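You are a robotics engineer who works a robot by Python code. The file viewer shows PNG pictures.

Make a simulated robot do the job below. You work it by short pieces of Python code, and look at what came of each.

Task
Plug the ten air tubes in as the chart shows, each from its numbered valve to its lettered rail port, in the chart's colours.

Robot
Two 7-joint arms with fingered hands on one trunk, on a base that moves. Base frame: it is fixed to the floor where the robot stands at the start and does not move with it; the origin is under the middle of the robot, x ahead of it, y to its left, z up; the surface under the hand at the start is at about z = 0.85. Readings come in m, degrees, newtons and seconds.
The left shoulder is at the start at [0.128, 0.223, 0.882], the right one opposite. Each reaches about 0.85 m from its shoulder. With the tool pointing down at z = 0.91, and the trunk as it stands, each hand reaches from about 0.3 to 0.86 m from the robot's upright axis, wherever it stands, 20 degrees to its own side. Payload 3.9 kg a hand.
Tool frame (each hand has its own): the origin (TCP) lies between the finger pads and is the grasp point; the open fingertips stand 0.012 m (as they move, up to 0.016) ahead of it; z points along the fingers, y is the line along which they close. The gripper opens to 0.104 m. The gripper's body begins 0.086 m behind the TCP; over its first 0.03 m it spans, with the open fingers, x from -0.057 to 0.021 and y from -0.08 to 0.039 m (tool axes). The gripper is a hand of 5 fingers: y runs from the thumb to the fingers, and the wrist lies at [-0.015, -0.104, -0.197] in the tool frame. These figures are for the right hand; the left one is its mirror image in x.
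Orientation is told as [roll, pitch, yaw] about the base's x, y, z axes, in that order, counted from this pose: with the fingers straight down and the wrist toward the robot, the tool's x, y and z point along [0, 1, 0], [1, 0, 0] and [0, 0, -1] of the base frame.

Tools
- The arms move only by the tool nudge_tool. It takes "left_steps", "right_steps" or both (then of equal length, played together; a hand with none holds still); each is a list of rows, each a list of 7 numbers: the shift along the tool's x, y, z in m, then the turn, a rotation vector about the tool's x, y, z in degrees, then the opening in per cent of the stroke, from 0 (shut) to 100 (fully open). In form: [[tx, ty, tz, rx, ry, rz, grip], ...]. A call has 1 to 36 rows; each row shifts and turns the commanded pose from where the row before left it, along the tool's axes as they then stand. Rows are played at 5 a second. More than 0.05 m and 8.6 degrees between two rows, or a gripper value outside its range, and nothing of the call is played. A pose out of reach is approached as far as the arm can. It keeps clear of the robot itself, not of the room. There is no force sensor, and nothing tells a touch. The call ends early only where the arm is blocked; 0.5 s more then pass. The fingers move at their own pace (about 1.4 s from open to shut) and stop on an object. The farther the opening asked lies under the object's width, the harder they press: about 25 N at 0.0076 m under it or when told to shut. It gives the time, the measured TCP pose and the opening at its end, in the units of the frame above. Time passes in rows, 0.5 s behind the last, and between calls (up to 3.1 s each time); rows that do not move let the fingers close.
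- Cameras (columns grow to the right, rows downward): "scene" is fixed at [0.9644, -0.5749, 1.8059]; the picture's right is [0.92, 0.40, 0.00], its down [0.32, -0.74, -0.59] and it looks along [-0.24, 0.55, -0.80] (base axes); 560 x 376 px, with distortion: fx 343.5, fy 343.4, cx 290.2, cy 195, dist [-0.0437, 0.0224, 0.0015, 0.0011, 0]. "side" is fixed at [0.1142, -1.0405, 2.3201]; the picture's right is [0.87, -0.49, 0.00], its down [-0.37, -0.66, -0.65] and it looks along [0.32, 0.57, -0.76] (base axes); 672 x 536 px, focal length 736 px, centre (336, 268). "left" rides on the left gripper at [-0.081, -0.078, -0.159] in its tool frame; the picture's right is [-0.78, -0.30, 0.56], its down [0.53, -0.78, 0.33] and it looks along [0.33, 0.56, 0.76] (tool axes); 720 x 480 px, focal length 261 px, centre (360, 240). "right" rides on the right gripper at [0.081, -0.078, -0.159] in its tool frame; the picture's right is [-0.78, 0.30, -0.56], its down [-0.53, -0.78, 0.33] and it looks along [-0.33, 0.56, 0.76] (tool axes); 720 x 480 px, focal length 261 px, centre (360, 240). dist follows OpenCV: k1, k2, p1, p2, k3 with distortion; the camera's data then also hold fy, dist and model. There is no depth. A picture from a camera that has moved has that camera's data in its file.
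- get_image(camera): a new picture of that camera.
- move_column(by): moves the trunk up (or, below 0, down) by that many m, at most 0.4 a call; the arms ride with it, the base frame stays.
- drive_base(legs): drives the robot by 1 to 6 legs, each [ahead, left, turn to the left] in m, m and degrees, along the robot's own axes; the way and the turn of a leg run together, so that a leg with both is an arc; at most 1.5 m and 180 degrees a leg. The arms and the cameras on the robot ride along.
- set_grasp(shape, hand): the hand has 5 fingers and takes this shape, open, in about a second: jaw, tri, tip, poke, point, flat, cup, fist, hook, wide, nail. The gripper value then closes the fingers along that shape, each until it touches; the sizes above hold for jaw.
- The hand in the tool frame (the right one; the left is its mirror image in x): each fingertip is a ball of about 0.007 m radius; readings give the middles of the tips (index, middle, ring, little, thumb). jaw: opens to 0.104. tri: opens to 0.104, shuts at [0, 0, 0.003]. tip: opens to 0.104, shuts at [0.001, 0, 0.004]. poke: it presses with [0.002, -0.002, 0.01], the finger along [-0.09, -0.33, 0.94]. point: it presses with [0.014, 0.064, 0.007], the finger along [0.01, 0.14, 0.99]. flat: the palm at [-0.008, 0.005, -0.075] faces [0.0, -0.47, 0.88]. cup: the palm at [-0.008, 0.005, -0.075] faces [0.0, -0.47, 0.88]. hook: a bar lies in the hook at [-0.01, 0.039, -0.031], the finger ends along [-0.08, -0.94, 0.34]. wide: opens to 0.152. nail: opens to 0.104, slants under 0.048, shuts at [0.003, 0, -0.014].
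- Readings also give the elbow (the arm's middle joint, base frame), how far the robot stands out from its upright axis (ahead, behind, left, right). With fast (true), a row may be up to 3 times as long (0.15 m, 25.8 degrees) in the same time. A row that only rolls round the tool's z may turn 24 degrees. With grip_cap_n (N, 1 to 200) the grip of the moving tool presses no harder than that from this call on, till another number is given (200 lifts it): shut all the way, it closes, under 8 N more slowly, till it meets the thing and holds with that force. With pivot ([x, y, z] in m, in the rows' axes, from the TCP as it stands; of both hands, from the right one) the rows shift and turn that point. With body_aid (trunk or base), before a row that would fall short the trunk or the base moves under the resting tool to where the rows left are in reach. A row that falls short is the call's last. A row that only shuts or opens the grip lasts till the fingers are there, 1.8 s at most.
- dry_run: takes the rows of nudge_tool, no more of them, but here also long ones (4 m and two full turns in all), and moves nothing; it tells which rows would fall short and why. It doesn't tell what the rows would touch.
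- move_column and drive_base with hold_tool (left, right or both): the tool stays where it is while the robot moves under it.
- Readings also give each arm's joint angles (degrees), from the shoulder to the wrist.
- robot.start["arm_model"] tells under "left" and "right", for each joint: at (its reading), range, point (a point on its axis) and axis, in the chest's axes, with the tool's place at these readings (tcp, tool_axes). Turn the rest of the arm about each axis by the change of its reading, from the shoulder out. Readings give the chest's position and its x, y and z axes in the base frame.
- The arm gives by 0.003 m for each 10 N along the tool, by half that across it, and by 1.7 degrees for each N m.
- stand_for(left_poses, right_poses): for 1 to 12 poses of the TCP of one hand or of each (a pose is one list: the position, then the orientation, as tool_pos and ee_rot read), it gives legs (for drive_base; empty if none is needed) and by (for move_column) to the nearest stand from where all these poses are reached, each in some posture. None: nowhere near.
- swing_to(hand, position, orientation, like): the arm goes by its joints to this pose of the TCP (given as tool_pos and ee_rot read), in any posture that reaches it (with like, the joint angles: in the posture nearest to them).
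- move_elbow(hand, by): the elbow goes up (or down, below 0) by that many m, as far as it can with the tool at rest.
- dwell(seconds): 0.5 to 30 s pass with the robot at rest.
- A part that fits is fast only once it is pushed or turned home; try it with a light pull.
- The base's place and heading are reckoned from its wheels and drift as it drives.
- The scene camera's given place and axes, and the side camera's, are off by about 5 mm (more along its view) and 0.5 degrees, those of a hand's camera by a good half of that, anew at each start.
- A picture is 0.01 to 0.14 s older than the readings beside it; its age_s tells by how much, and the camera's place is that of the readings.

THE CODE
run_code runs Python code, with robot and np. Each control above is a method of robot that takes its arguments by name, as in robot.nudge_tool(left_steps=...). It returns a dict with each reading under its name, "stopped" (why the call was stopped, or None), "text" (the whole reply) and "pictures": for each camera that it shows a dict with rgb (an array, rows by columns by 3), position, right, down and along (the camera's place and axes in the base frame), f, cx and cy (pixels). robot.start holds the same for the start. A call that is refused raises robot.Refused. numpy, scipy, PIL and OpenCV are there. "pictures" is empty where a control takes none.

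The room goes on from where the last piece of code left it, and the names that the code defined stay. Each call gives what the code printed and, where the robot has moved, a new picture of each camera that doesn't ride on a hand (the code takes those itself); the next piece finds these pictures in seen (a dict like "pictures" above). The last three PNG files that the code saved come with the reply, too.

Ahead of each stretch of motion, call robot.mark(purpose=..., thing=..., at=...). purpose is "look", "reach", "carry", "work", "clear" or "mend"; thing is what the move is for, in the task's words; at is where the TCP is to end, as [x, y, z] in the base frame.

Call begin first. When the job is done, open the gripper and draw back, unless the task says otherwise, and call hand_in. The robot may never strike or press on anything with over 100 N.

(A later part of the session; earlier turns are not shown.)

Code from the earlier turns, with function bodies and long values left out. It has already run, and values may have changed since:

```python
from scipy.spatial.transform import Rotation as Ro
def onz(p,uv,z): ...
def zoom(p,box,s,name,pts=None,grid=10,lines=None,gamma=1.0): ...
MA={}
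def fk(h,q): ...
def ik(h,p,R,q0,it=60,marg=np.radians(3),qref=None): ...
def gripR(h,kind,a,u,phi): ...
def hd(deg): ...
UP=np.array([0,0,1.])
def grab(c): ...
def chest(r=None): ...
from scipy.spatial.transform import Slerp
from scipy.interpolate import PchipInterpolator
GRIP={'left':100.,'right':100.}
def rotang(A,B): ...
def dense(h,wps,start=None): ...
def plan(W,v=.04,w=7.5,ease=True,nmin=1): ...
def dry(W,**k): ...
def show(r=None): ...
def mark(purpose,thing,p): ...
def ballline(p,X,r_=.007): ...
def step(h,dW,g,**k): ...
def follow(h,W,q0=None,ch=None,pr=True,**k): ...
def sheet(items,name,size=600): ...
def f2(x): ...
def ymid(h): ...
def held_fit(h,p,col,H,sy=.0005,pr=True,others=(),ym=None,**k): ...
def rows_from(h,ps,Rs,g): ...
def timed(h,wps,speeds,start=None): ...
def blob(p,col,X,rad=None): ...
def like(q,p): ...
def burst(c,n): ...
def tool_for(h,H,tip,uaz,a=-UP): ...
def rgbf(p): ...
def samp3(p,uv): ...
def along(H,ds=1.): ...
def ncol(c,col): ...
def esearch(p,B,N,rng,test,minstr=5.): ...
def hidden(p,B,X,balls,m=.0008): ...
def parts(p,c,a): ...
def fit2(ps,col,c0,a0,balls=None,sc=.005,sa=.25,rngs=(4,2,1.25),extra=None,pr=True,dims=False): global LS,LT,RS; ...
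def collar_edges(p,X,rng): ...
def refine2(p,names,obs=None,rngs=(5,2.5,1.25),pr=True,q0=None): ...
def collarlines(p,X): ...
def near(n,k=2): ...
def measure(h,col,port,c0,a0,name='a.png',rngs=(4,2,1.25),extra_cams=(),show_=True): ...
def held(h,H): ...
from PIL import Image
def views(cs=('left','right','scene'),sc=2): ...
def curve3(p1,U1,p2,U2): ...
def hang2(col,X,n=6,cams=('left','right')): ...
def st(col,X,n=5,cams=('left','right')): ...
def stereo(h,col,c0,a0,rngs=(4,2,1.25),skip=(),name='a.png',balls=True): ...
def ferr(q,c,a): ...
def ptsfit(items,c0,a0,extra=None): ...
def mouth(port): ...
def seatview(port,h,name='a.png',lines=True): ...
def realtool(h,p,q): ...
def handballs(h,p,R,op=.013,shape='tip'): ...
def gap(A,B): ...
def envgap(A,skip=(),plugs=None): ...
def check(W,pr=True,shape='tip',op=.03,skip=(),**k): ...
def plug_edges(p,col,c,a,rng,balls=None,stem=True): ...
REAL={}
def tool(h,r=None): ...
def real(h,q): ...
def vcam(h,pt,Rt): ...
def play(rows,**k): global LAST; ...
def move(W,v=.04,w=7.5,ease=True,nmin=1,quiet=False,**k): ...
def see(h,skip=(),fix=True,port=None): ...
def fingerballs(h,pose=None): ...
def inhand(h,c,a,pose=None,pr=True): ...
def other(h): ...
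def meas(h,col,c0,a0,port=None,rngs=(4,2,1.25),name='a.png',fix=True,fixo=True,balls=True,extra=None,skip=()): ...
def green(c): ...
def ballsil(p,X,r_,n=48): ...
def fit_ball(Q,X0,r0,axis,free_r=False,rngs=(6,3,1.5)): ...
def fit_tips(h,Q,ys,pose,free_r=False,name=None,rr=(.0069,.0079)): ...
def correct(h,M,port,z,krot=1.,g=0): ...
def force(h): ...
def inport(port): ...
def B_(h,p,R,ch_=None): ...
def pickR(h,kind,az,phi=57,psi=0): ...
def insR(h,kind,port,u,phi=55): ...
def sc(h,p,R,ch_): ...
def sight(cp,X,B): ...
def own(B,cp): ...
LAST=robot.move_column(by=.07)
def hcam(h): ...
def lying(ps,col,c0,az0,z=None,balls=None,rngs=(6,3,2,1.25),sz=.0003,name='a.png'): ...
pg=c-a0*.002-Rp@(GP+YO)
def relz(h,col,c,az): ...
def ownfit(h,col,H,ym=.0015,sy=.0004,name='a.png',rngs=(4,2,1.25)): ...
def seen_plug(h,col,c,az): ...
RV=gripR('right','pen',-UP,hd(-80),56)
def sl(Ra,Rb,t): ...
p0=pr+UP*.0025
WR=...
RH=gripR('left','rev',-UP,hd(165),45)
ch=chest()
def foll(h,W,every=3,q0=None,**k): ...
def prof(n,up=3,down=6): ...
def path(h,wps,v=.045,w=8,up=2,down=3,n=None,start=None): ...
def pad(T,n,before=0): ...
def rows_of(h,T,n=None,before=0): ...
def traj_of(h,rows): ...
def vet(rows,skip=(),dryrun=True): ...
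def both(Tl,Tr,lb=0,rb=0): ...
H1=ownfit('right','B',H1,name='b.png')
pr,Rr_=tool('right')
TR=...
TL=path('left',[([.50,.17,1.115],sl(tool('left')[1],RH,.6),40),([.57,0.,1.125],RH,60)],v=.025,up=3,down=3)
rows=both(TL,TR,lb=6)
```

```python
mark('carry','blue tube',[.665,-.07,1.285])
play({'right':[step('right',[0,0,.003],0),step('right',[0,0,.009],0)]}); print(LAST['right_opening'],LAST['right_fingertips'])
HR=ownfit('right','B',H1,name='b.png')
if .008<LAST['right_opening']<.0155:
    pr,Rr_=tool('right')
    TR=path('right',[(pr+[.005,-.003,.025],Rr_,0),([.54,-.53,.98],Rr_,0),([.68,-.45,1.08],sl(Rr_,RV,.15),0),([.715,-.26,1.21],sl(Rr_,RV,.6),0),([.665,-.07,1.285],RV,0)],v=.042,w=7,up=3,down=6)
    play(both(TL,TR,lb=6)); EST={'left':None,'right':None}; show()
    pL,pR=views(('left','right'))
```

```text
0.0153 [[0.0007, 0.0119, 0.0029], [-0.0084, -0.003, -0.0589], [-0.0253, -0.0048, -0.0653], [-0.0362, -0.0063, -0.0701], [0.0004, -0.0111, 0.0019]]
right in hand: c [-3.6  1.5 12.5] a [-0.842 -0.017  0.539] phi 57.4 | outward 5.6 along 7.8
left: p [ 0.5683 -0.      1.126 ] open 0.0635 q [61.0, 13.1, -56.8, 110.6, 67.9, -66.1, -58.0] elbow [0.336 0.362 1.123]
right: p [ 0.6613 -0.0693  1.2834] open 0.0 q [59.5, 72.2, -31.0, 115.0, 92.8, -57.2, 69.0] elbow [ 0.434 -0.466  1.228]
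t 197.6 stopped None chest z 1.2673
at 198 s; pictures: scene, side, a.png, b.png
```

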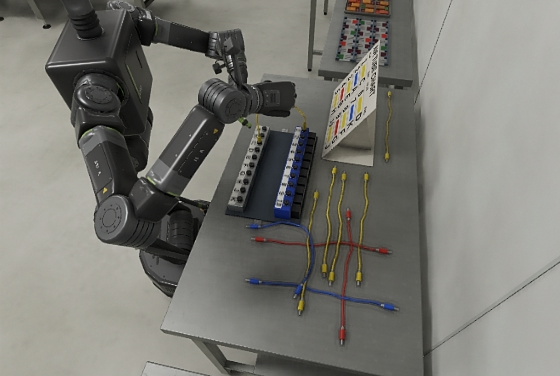

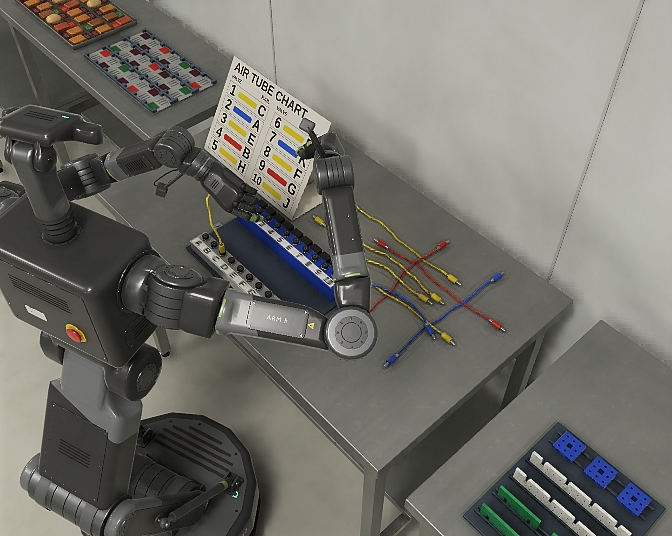

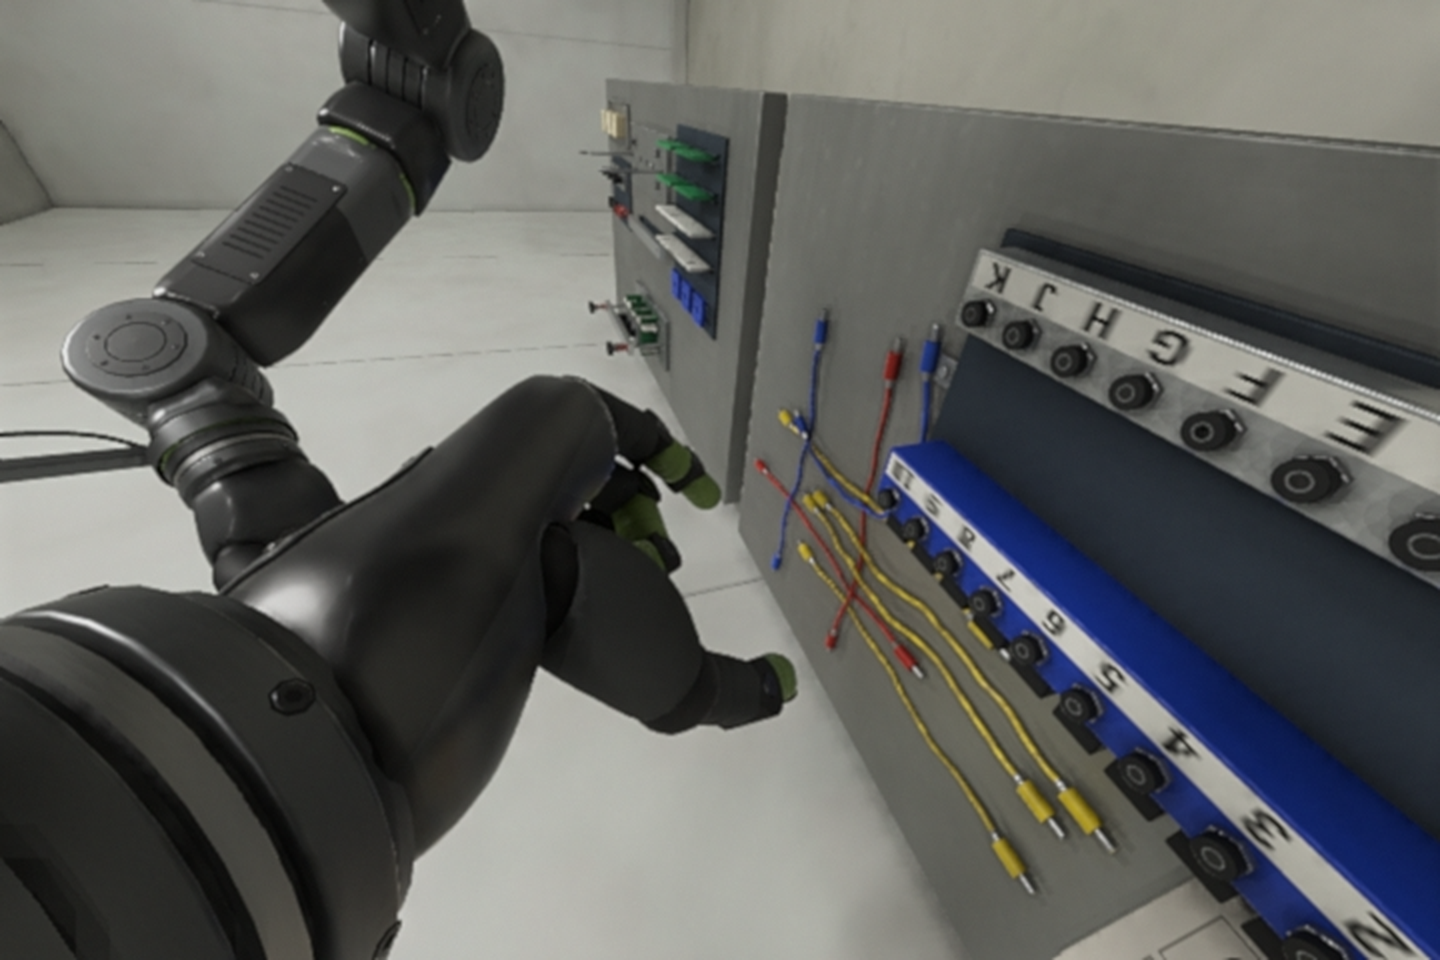

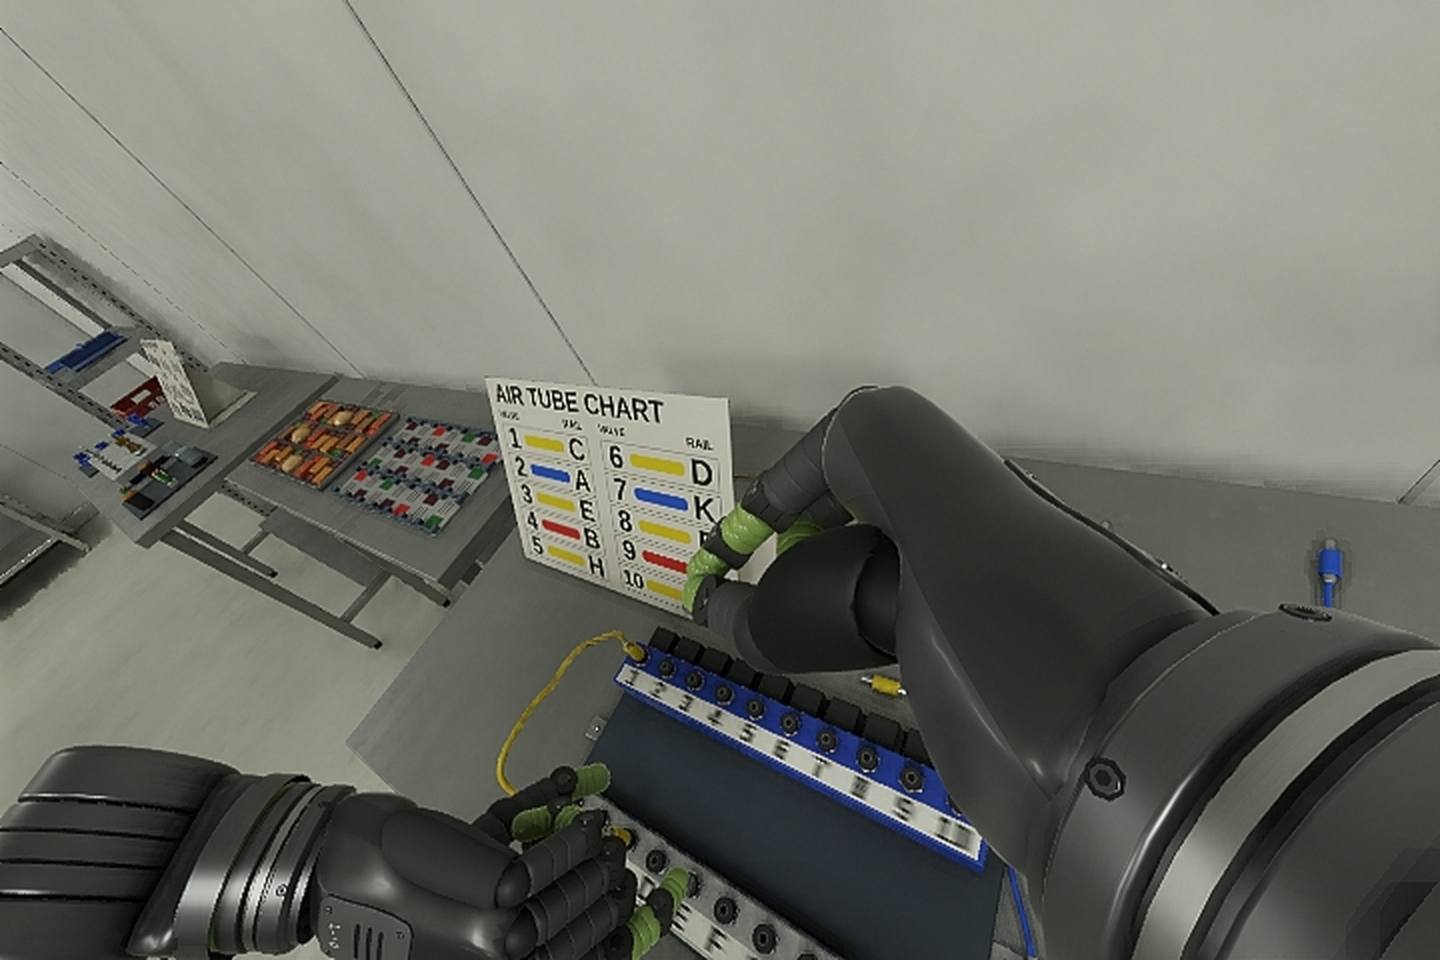

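```python
pS,pD=grab('scene'),grab('side'); qL=see('left'); print(qL['n'],qL['shift'])
zoom(pS,(235,200,410,350),6,'a.png',gamma=.7); zoom(qL,(370,140,490,310),6,'b.png',gamma=.7); zoom(pD,(360,230,520,380),6,'c.png',gamma=.7)
```

```text
13 [0.3405 1.0398 0.7594]
at 198 s; pictures: a.png, b.png, c.png
```

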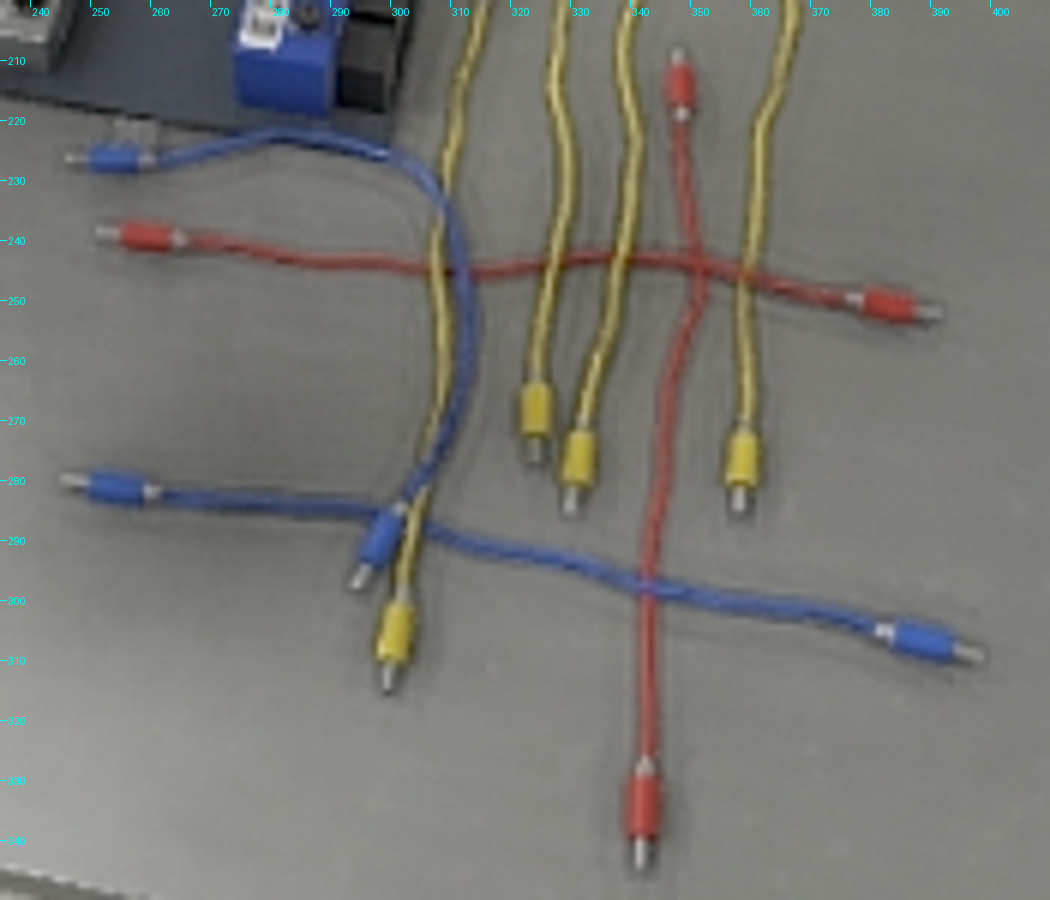

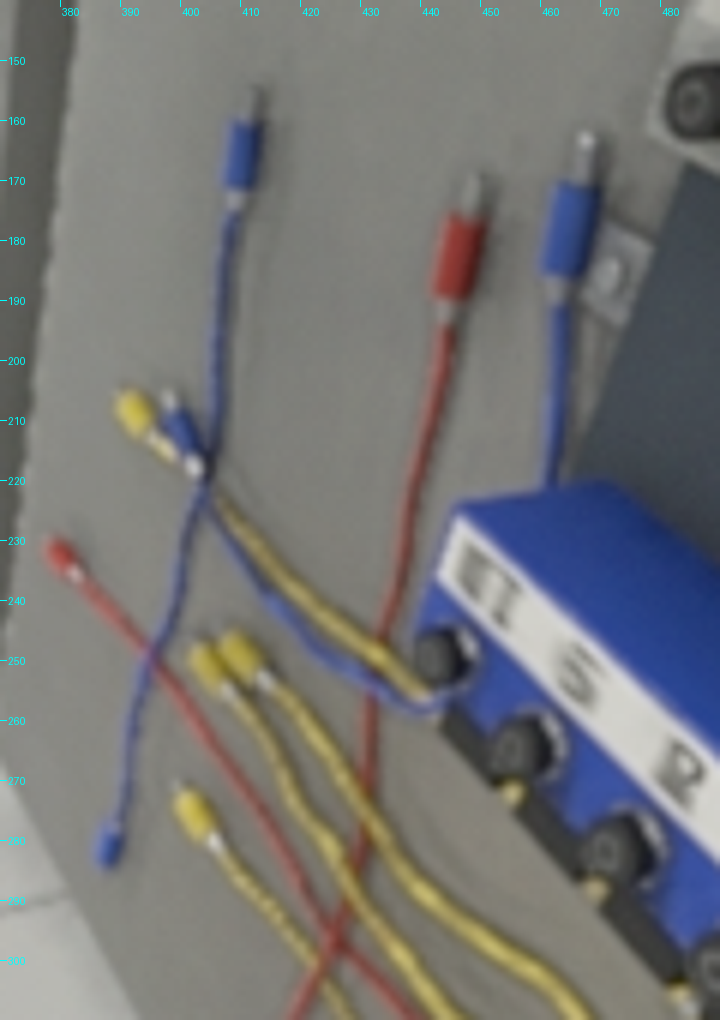

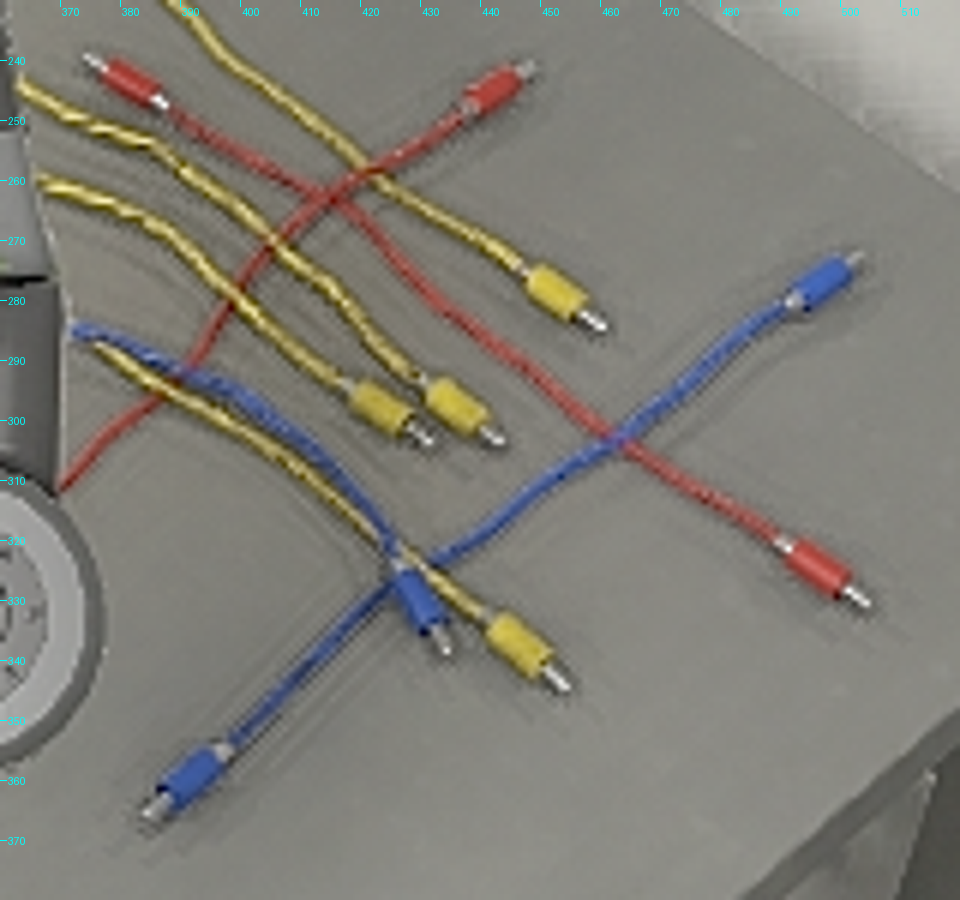

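```python
c,az=lying([qL,pS],'B',np.array([.597,-.215]),178,sz=.002,name=None,rngs=(5,3,2,1.25))
cR,azR=lying([qL,pS],'R',np.array([.629,-.259]),178,sz=.01,name=None,rngs=(5,3,2,1.25))
mark('mend','blue tube',c)
LAST=robot.set_grasp(shape='nail',hand='right'); GRIP['right']=100; print(LAST['right_fingertips'],LAST['right_opening'])
Rn=pickR('right','rev',az,90); print(Rn.round(2))
pr,Rr_=tool('right'); pre=c+hd(az)*.006+UP*.05
TR=path('right',[([.66,-.17,1.12],sl(Rr_,Rn,.55),50),(pre+UP*.04,sl(Rr_,Rn,.97),24),(pre,Rn,24)],v=.042,w=7.5)
rows=both(None,TR); vet(rows)
```

```text
fit [ 0.5998 -0.2138  0.8576] [-0.982 -0.19   0.001] [[48, 21, 0], [18, 8, 0]] [[-0.27, -0.18, None], [0.23, 0.0, None]]
lying at [ 0.5998 -0.2138  0.8576] az -169.1
fit [ 0.6271 -0.257   0.8578] [-0.997 -0.079  0.005] [[38, 16, 0], [19, 9, 0]] [[-0.26, -0.01, None], [0.03, 0.09, None]]
lying at [ 0.6271 -0.257   0.8578] az -175.5
[[-0.0005, 0.0548, 0.0029], [-0.0092, -0.0041, -0.0484], [-0.0251, -0.0067, -0.0579], [-0.0374, -0.0067, -0.0637], [-0.0006, -0.0547, 0.0031]] 0.0965
[[-0.98 -0.19 -0.  ]
 [-0.19  0.98 -0.  ]
 [ 0.   -0.   -1.  ]]
17 rows; hands gap 0.093 at 0 env {'right': (0.039, 16)}
  right margin 29.0 joint 4 jump 14.0 min|q6| 56.0 err 0.0001 end [18, 72, -33, 100, 106, -65, -73]
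  ['every row is in reach']
at 199 s; pictures: scene, side
```

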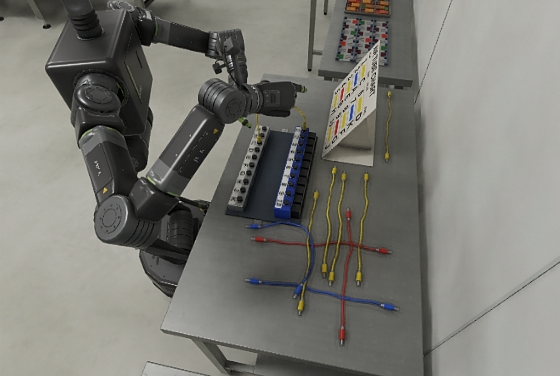

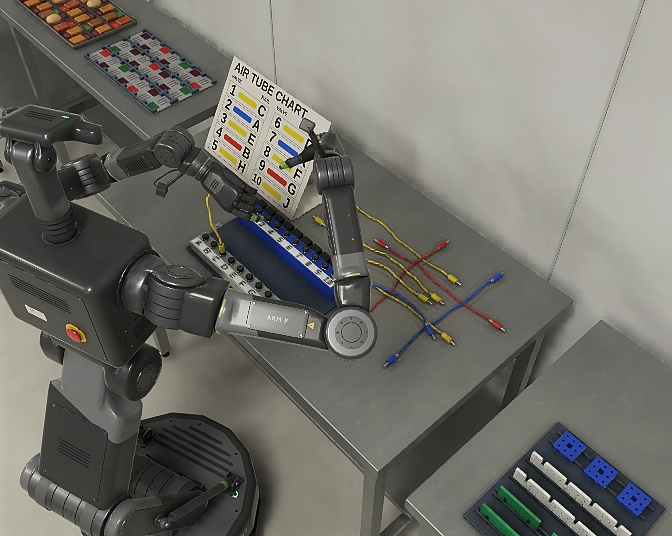

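```python
play(rows); EST['right']=None; show(); print(LAST['right_fingertips'])
qR=see('right'); qL=see('left'); print(qR['n'],qR['shift'],qL['n'],qL['shift'])
c,az=lying([qR,qL],'B',c,az,z=.858,sz=.005,balls=fingerballs('right'),name='b.png',rngs=(5,3,2,1.25))
pt,Rt=tool('right'); T_=np.array(LAST['right_fingertips'])[[0,4]]@Rt.T+pt
sheet([(q,pt,.04*q['f']/((pt-q['position'])@q['along']),[ballline(q,x,r_) for x,r_ in zip(T_,(.0072,.008))],None) for q in(qR,qL)],'a.png',800)
views(('right','right','right')[:1]) if 0 else Image.fromarray(qR['rgb']).resize((1440,960),Image.LANCZOS).save('c.png')
```

```text
left: p [ 0.5683 -0.      1.1261] open 0.0635 q [61.1, 13.1, -56.7, 110.6, 68.0, -66.1, -58.0] elbow [0.336 0.362 1.123]
right: p [ 0.5956 -0.2151  0.9077] open 0.0249 q [18.3, 72.4, -33.7, 99.7, 106.6, -64.4, -73.2] elbow [ 0.387 -0.487  1.172]
t 205.1 stopped None chest z 1.2672
[[0.0018, 0.0189, -0.0136], [-0.0087, -0.0036, -0.0467], [-0.0247, -0.0071, -0.0547], [-0.0353, -0.008, -0.0613], [0.0018, -0.0215, -0.0148]]
8 [-1.1077  0.8136 -2.0983] 13 [0.3328 1.1078 0.899 ]
fit [ 0.6007 -0.2146  0.8566] [-0.983 -0.185  0.007] [[83, 38, 0], [48, 21, 0]] [[-0.15, -0.35, None], [-0.3, -0.01, None]]
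lying at [ 0.6007 -0.2146  0.8566] az -169.3
at 205 s; pictures: scene, side, b.png, a.png, c.png
```

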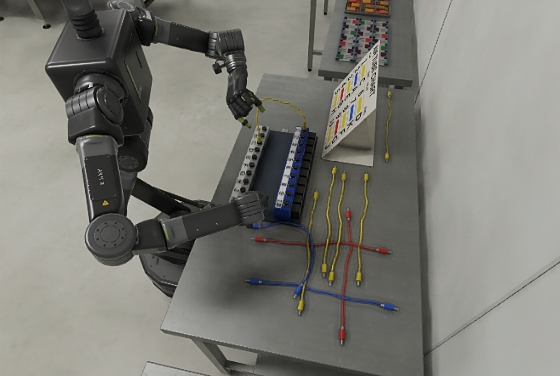

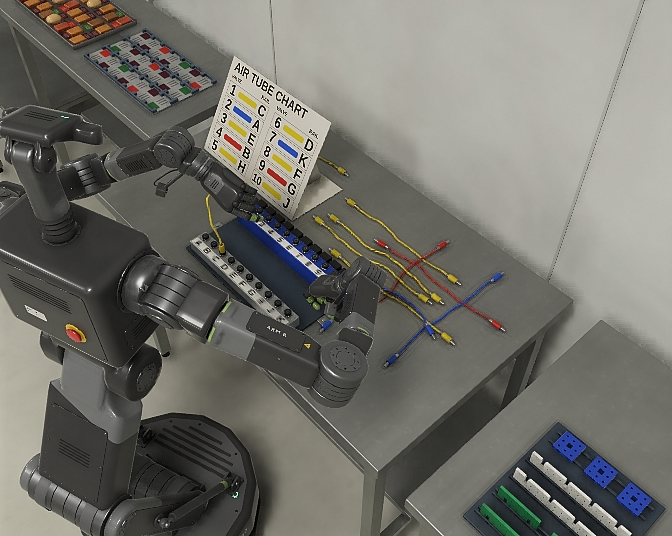

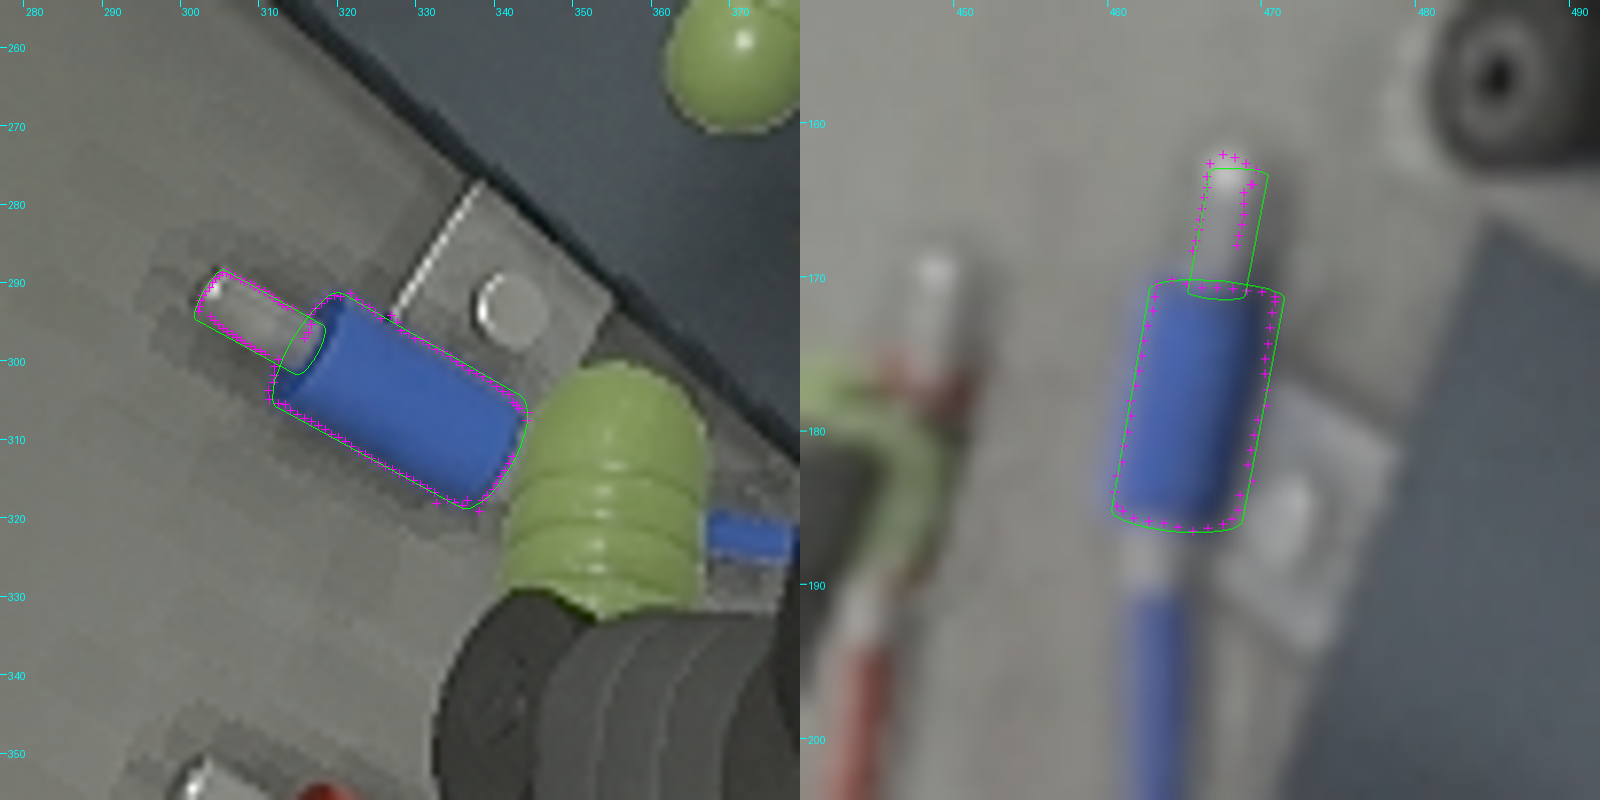

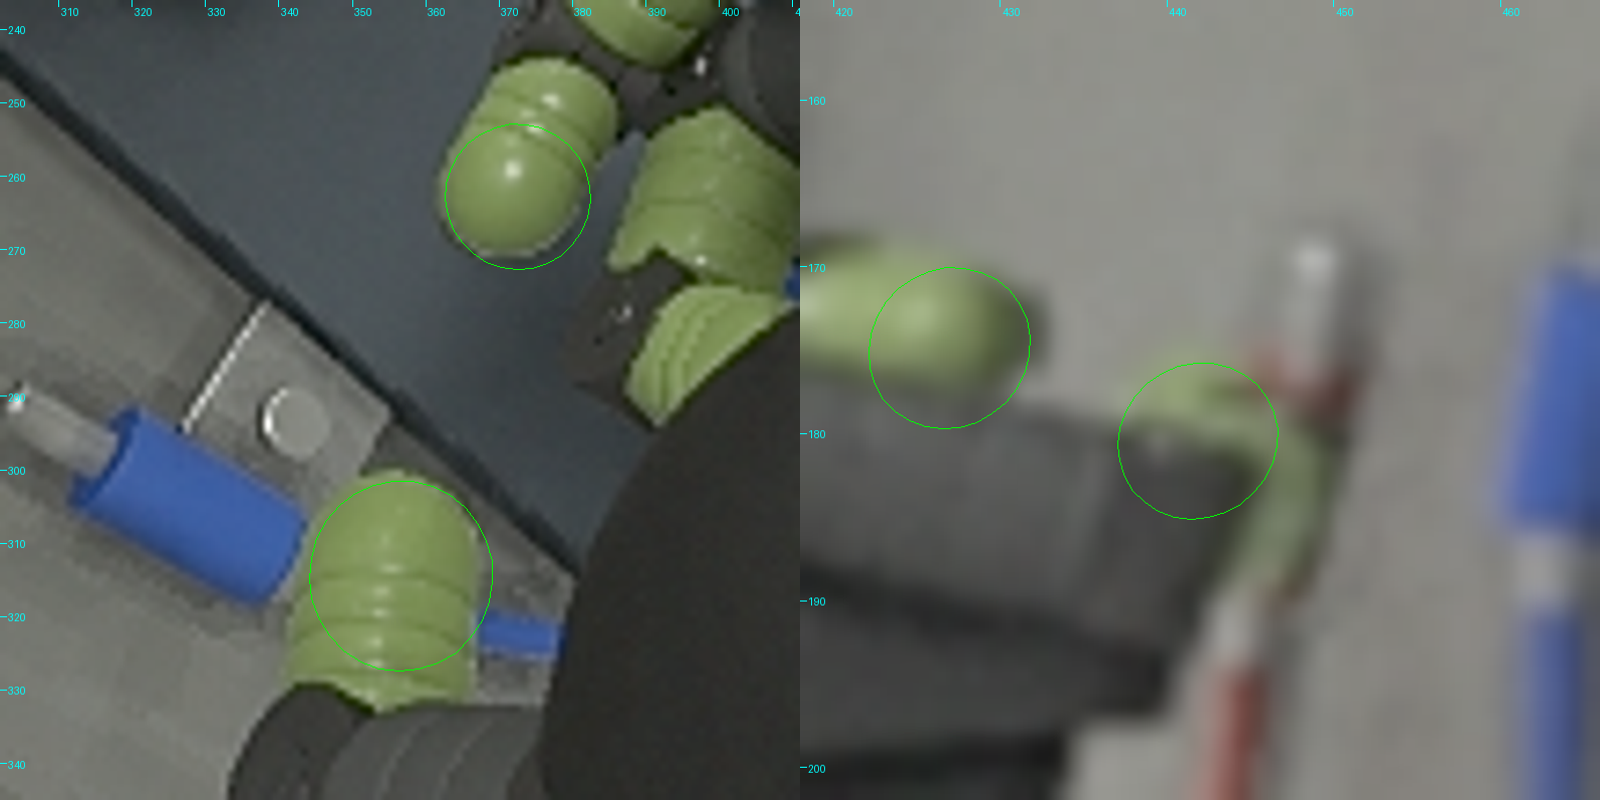

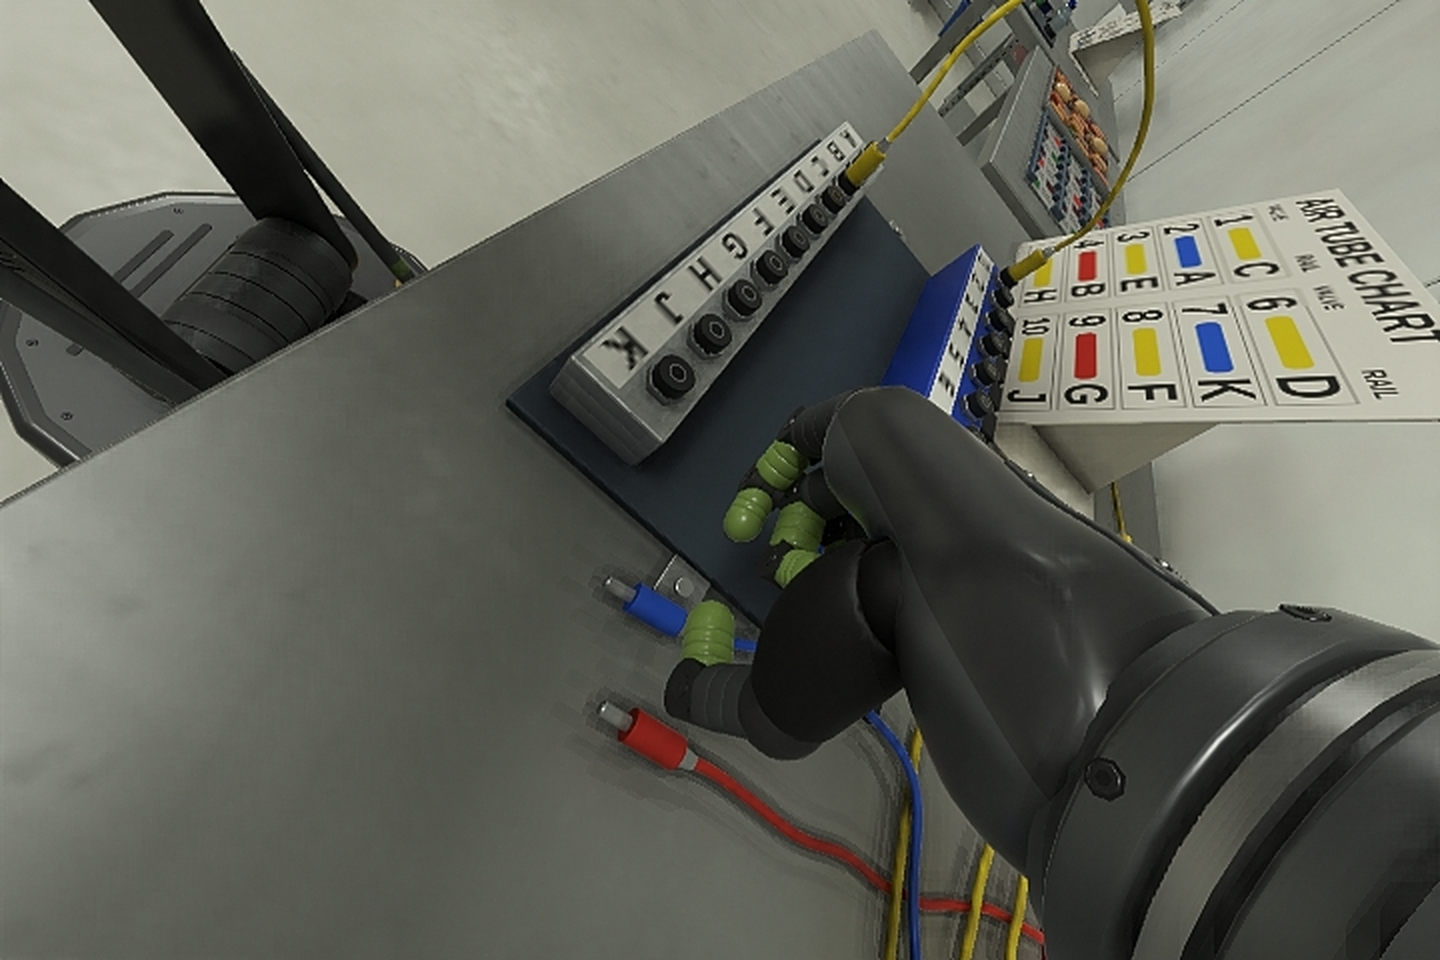

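```python
ZS=.857; ZT=.850
print([onz(qR,u,.852).round(4) for u in[(338,277),(355.5,292),(327.5,295)]])
Rn=pickR('right','rev',az,90); NP=np.array([.002,-.001,-.014])
pg=np.r_[(c+hd(az)*.0065)[:2],ZT+.008]-Rn@NP
mark('reach','blue tube',pg)
T=path('right',[(pg+UP*.01,Rn,24),(pg,Rn,24)],v=.016,up=2,down=3); play(both(None,T))
qR=see('right',fix=False); force('right'); print(qR['n'],REAL['right'][0],LAST['right_fingertips'])
M=meas('right','B',c,hd(az),fix=False)
```

```text
[array([ 0.5956, -0.1844,  0.852 ]), array([ 0.6191, -0.1841,  0.852 ]), array([ 0.5965, -0.2055,  0.852 ])]
give [ 0.1 -0.3  4. ] turn [ 0.14 -0.12 -0.07]
9 [ 0.5962 -0.2147  0.848 ] [[0.0024, 0.0191, -0.0142], [-0.0087, -0.0036, -0.0467], [-0.0247, -0.0071, -0.0547], [-0.0353, -0.008, -0.0613], [0.0018, -0.0215, -0.0148]]
fit [ 0.6008 -0.2147  0.8562] [-0.972 -0.221  0.081] [[71, 46, 0], [11, 20, 0]] [[-0.02, -0.32, None], [-0.05, -0.04, None]]
right in hand: c [-4.5 -0.8 -8.2] a [ 0.996 -0.039 -0.084] phi 94.8 | outward -12.2 along -3.5
cams [(9, [-1.8, 0.6, -0.4]), (13, [-1.7, 0.8, 0.1])] open 0.0256
at 207 s; pictures: scene, side, a.png
```

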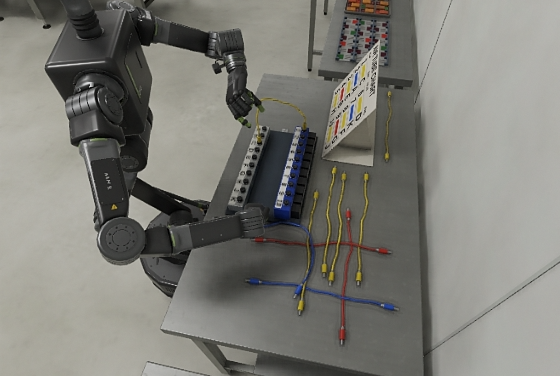

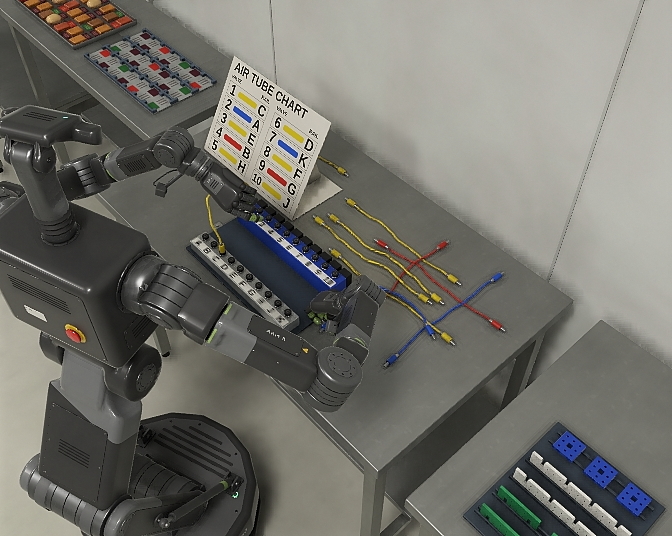

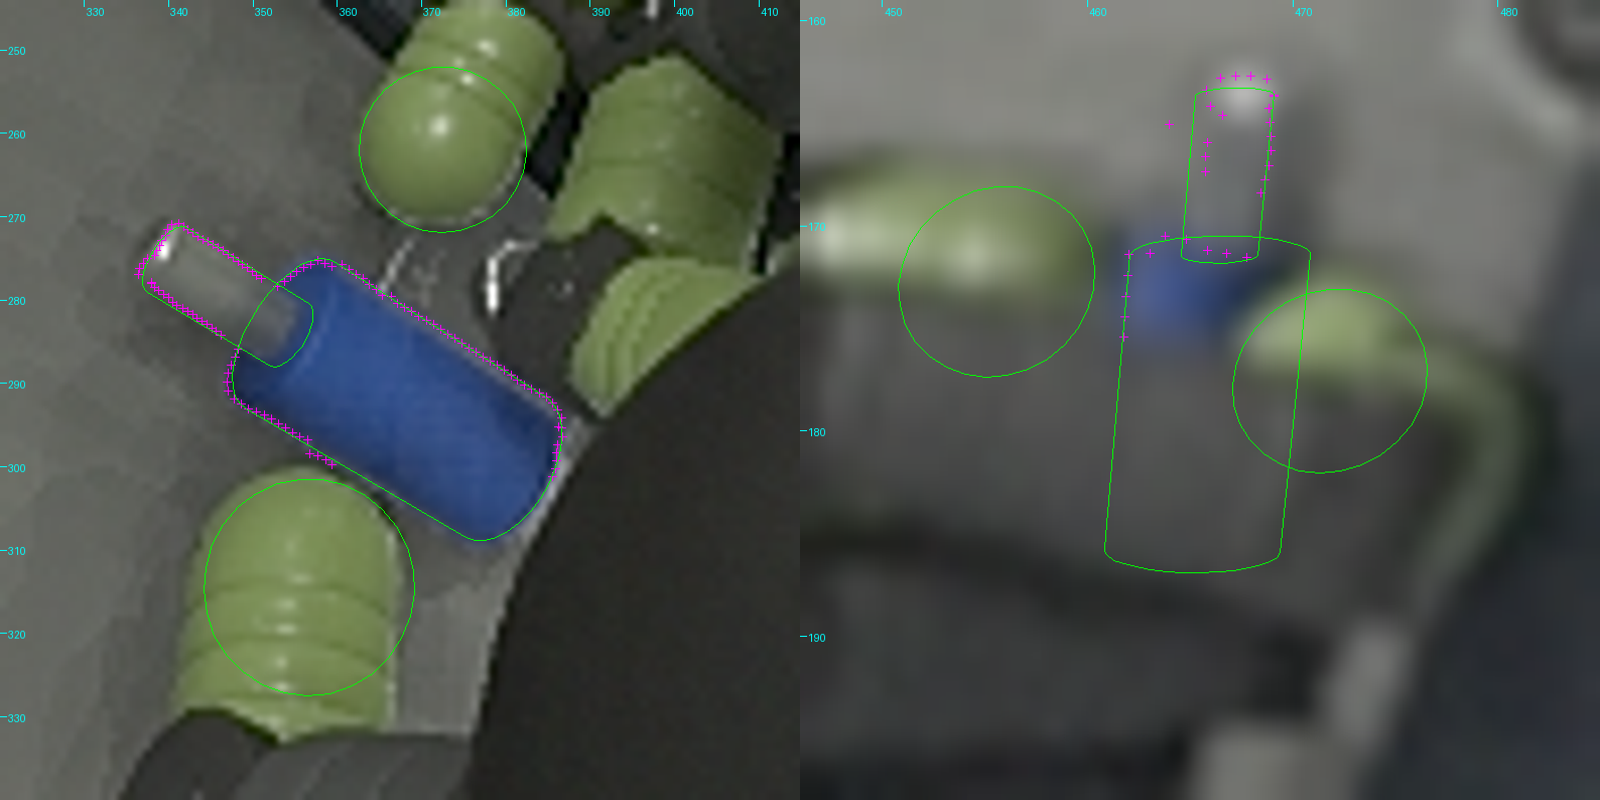

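```python
play({'right':[step('right',[0,0,.002],24),[0,0,0,0,0,0,0]]},grip_cap_n=5); print(LAST['right_opening'],LAST['right_fingertips'])
M=meas('right','B',M['c'],M['a'],fix=False,name='b.png'); force('right')
mark('carry','blue tube',tool('right')[0]+UP*.03)
play({'right':[step('right',[0,0,.008],0)]*3}); print(LAST['right_opening'],LAST['right_fingertips'])
M=meas('right','B',*held('right',M['H']),rngs=(6,3,2,1.25))
```

```text
0.008 [[0.0043, 0.0096, -0.0129], [-0.0088, -0.0044, -0.052], [-0.025, -0.0061, -0.0606], [-0.0365, -0.0079, -0.0662], [0.0034, -0.0129, -0.0154]]
fit [ 0.6006 -0.2167  0.8563] [-0.966 -0.244  0.088] [[17, 43, 0], [3, 16, 0]] [[-0.0, -0.27, None], [0.52, -0.02, None]]
right in hand: c [-4.2 -2.  -8.6] a [ 0.994 -0.062 -0.089] phi 95.1 | outward -12.5 along -3.0
cams [(9, [-1.0, 0.4, -0.3]), (13, [0.3, -0.2, 2.2])] open 0.008
give [ 0.  -1.1  1.7] turn [-0.14 -0.09 -0.09]
0.0075 [[0.0043, 0.0096, -0.0129], [-0.0094, -0.003, -0.0572], [-0.0251, -0.0063, -0.0637], [-0.0372, -0.0059, -0.069], [0.0034, -0.0129, -0.0154]]
fit [ 0.6014 -0.2146  0.8785] [-0.969 -0.232  0.081] [[16, 46, 0], [2, 17, 0]] [[0.02, -0.12, None], [1.08, -0.22, None]]
right in hand: c [-5.  -0.8 -6.7] a [ 0.995 -0.05  -0.082] phi 94.7 | outward -10.6 along -4.1
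cams [(9, [-0.1, -0.1, -0.1]), (13, [0.3, -0.2, 2.1])] open 0.0075
at 210 s; pictures: scene, side, b.png, a.png
```

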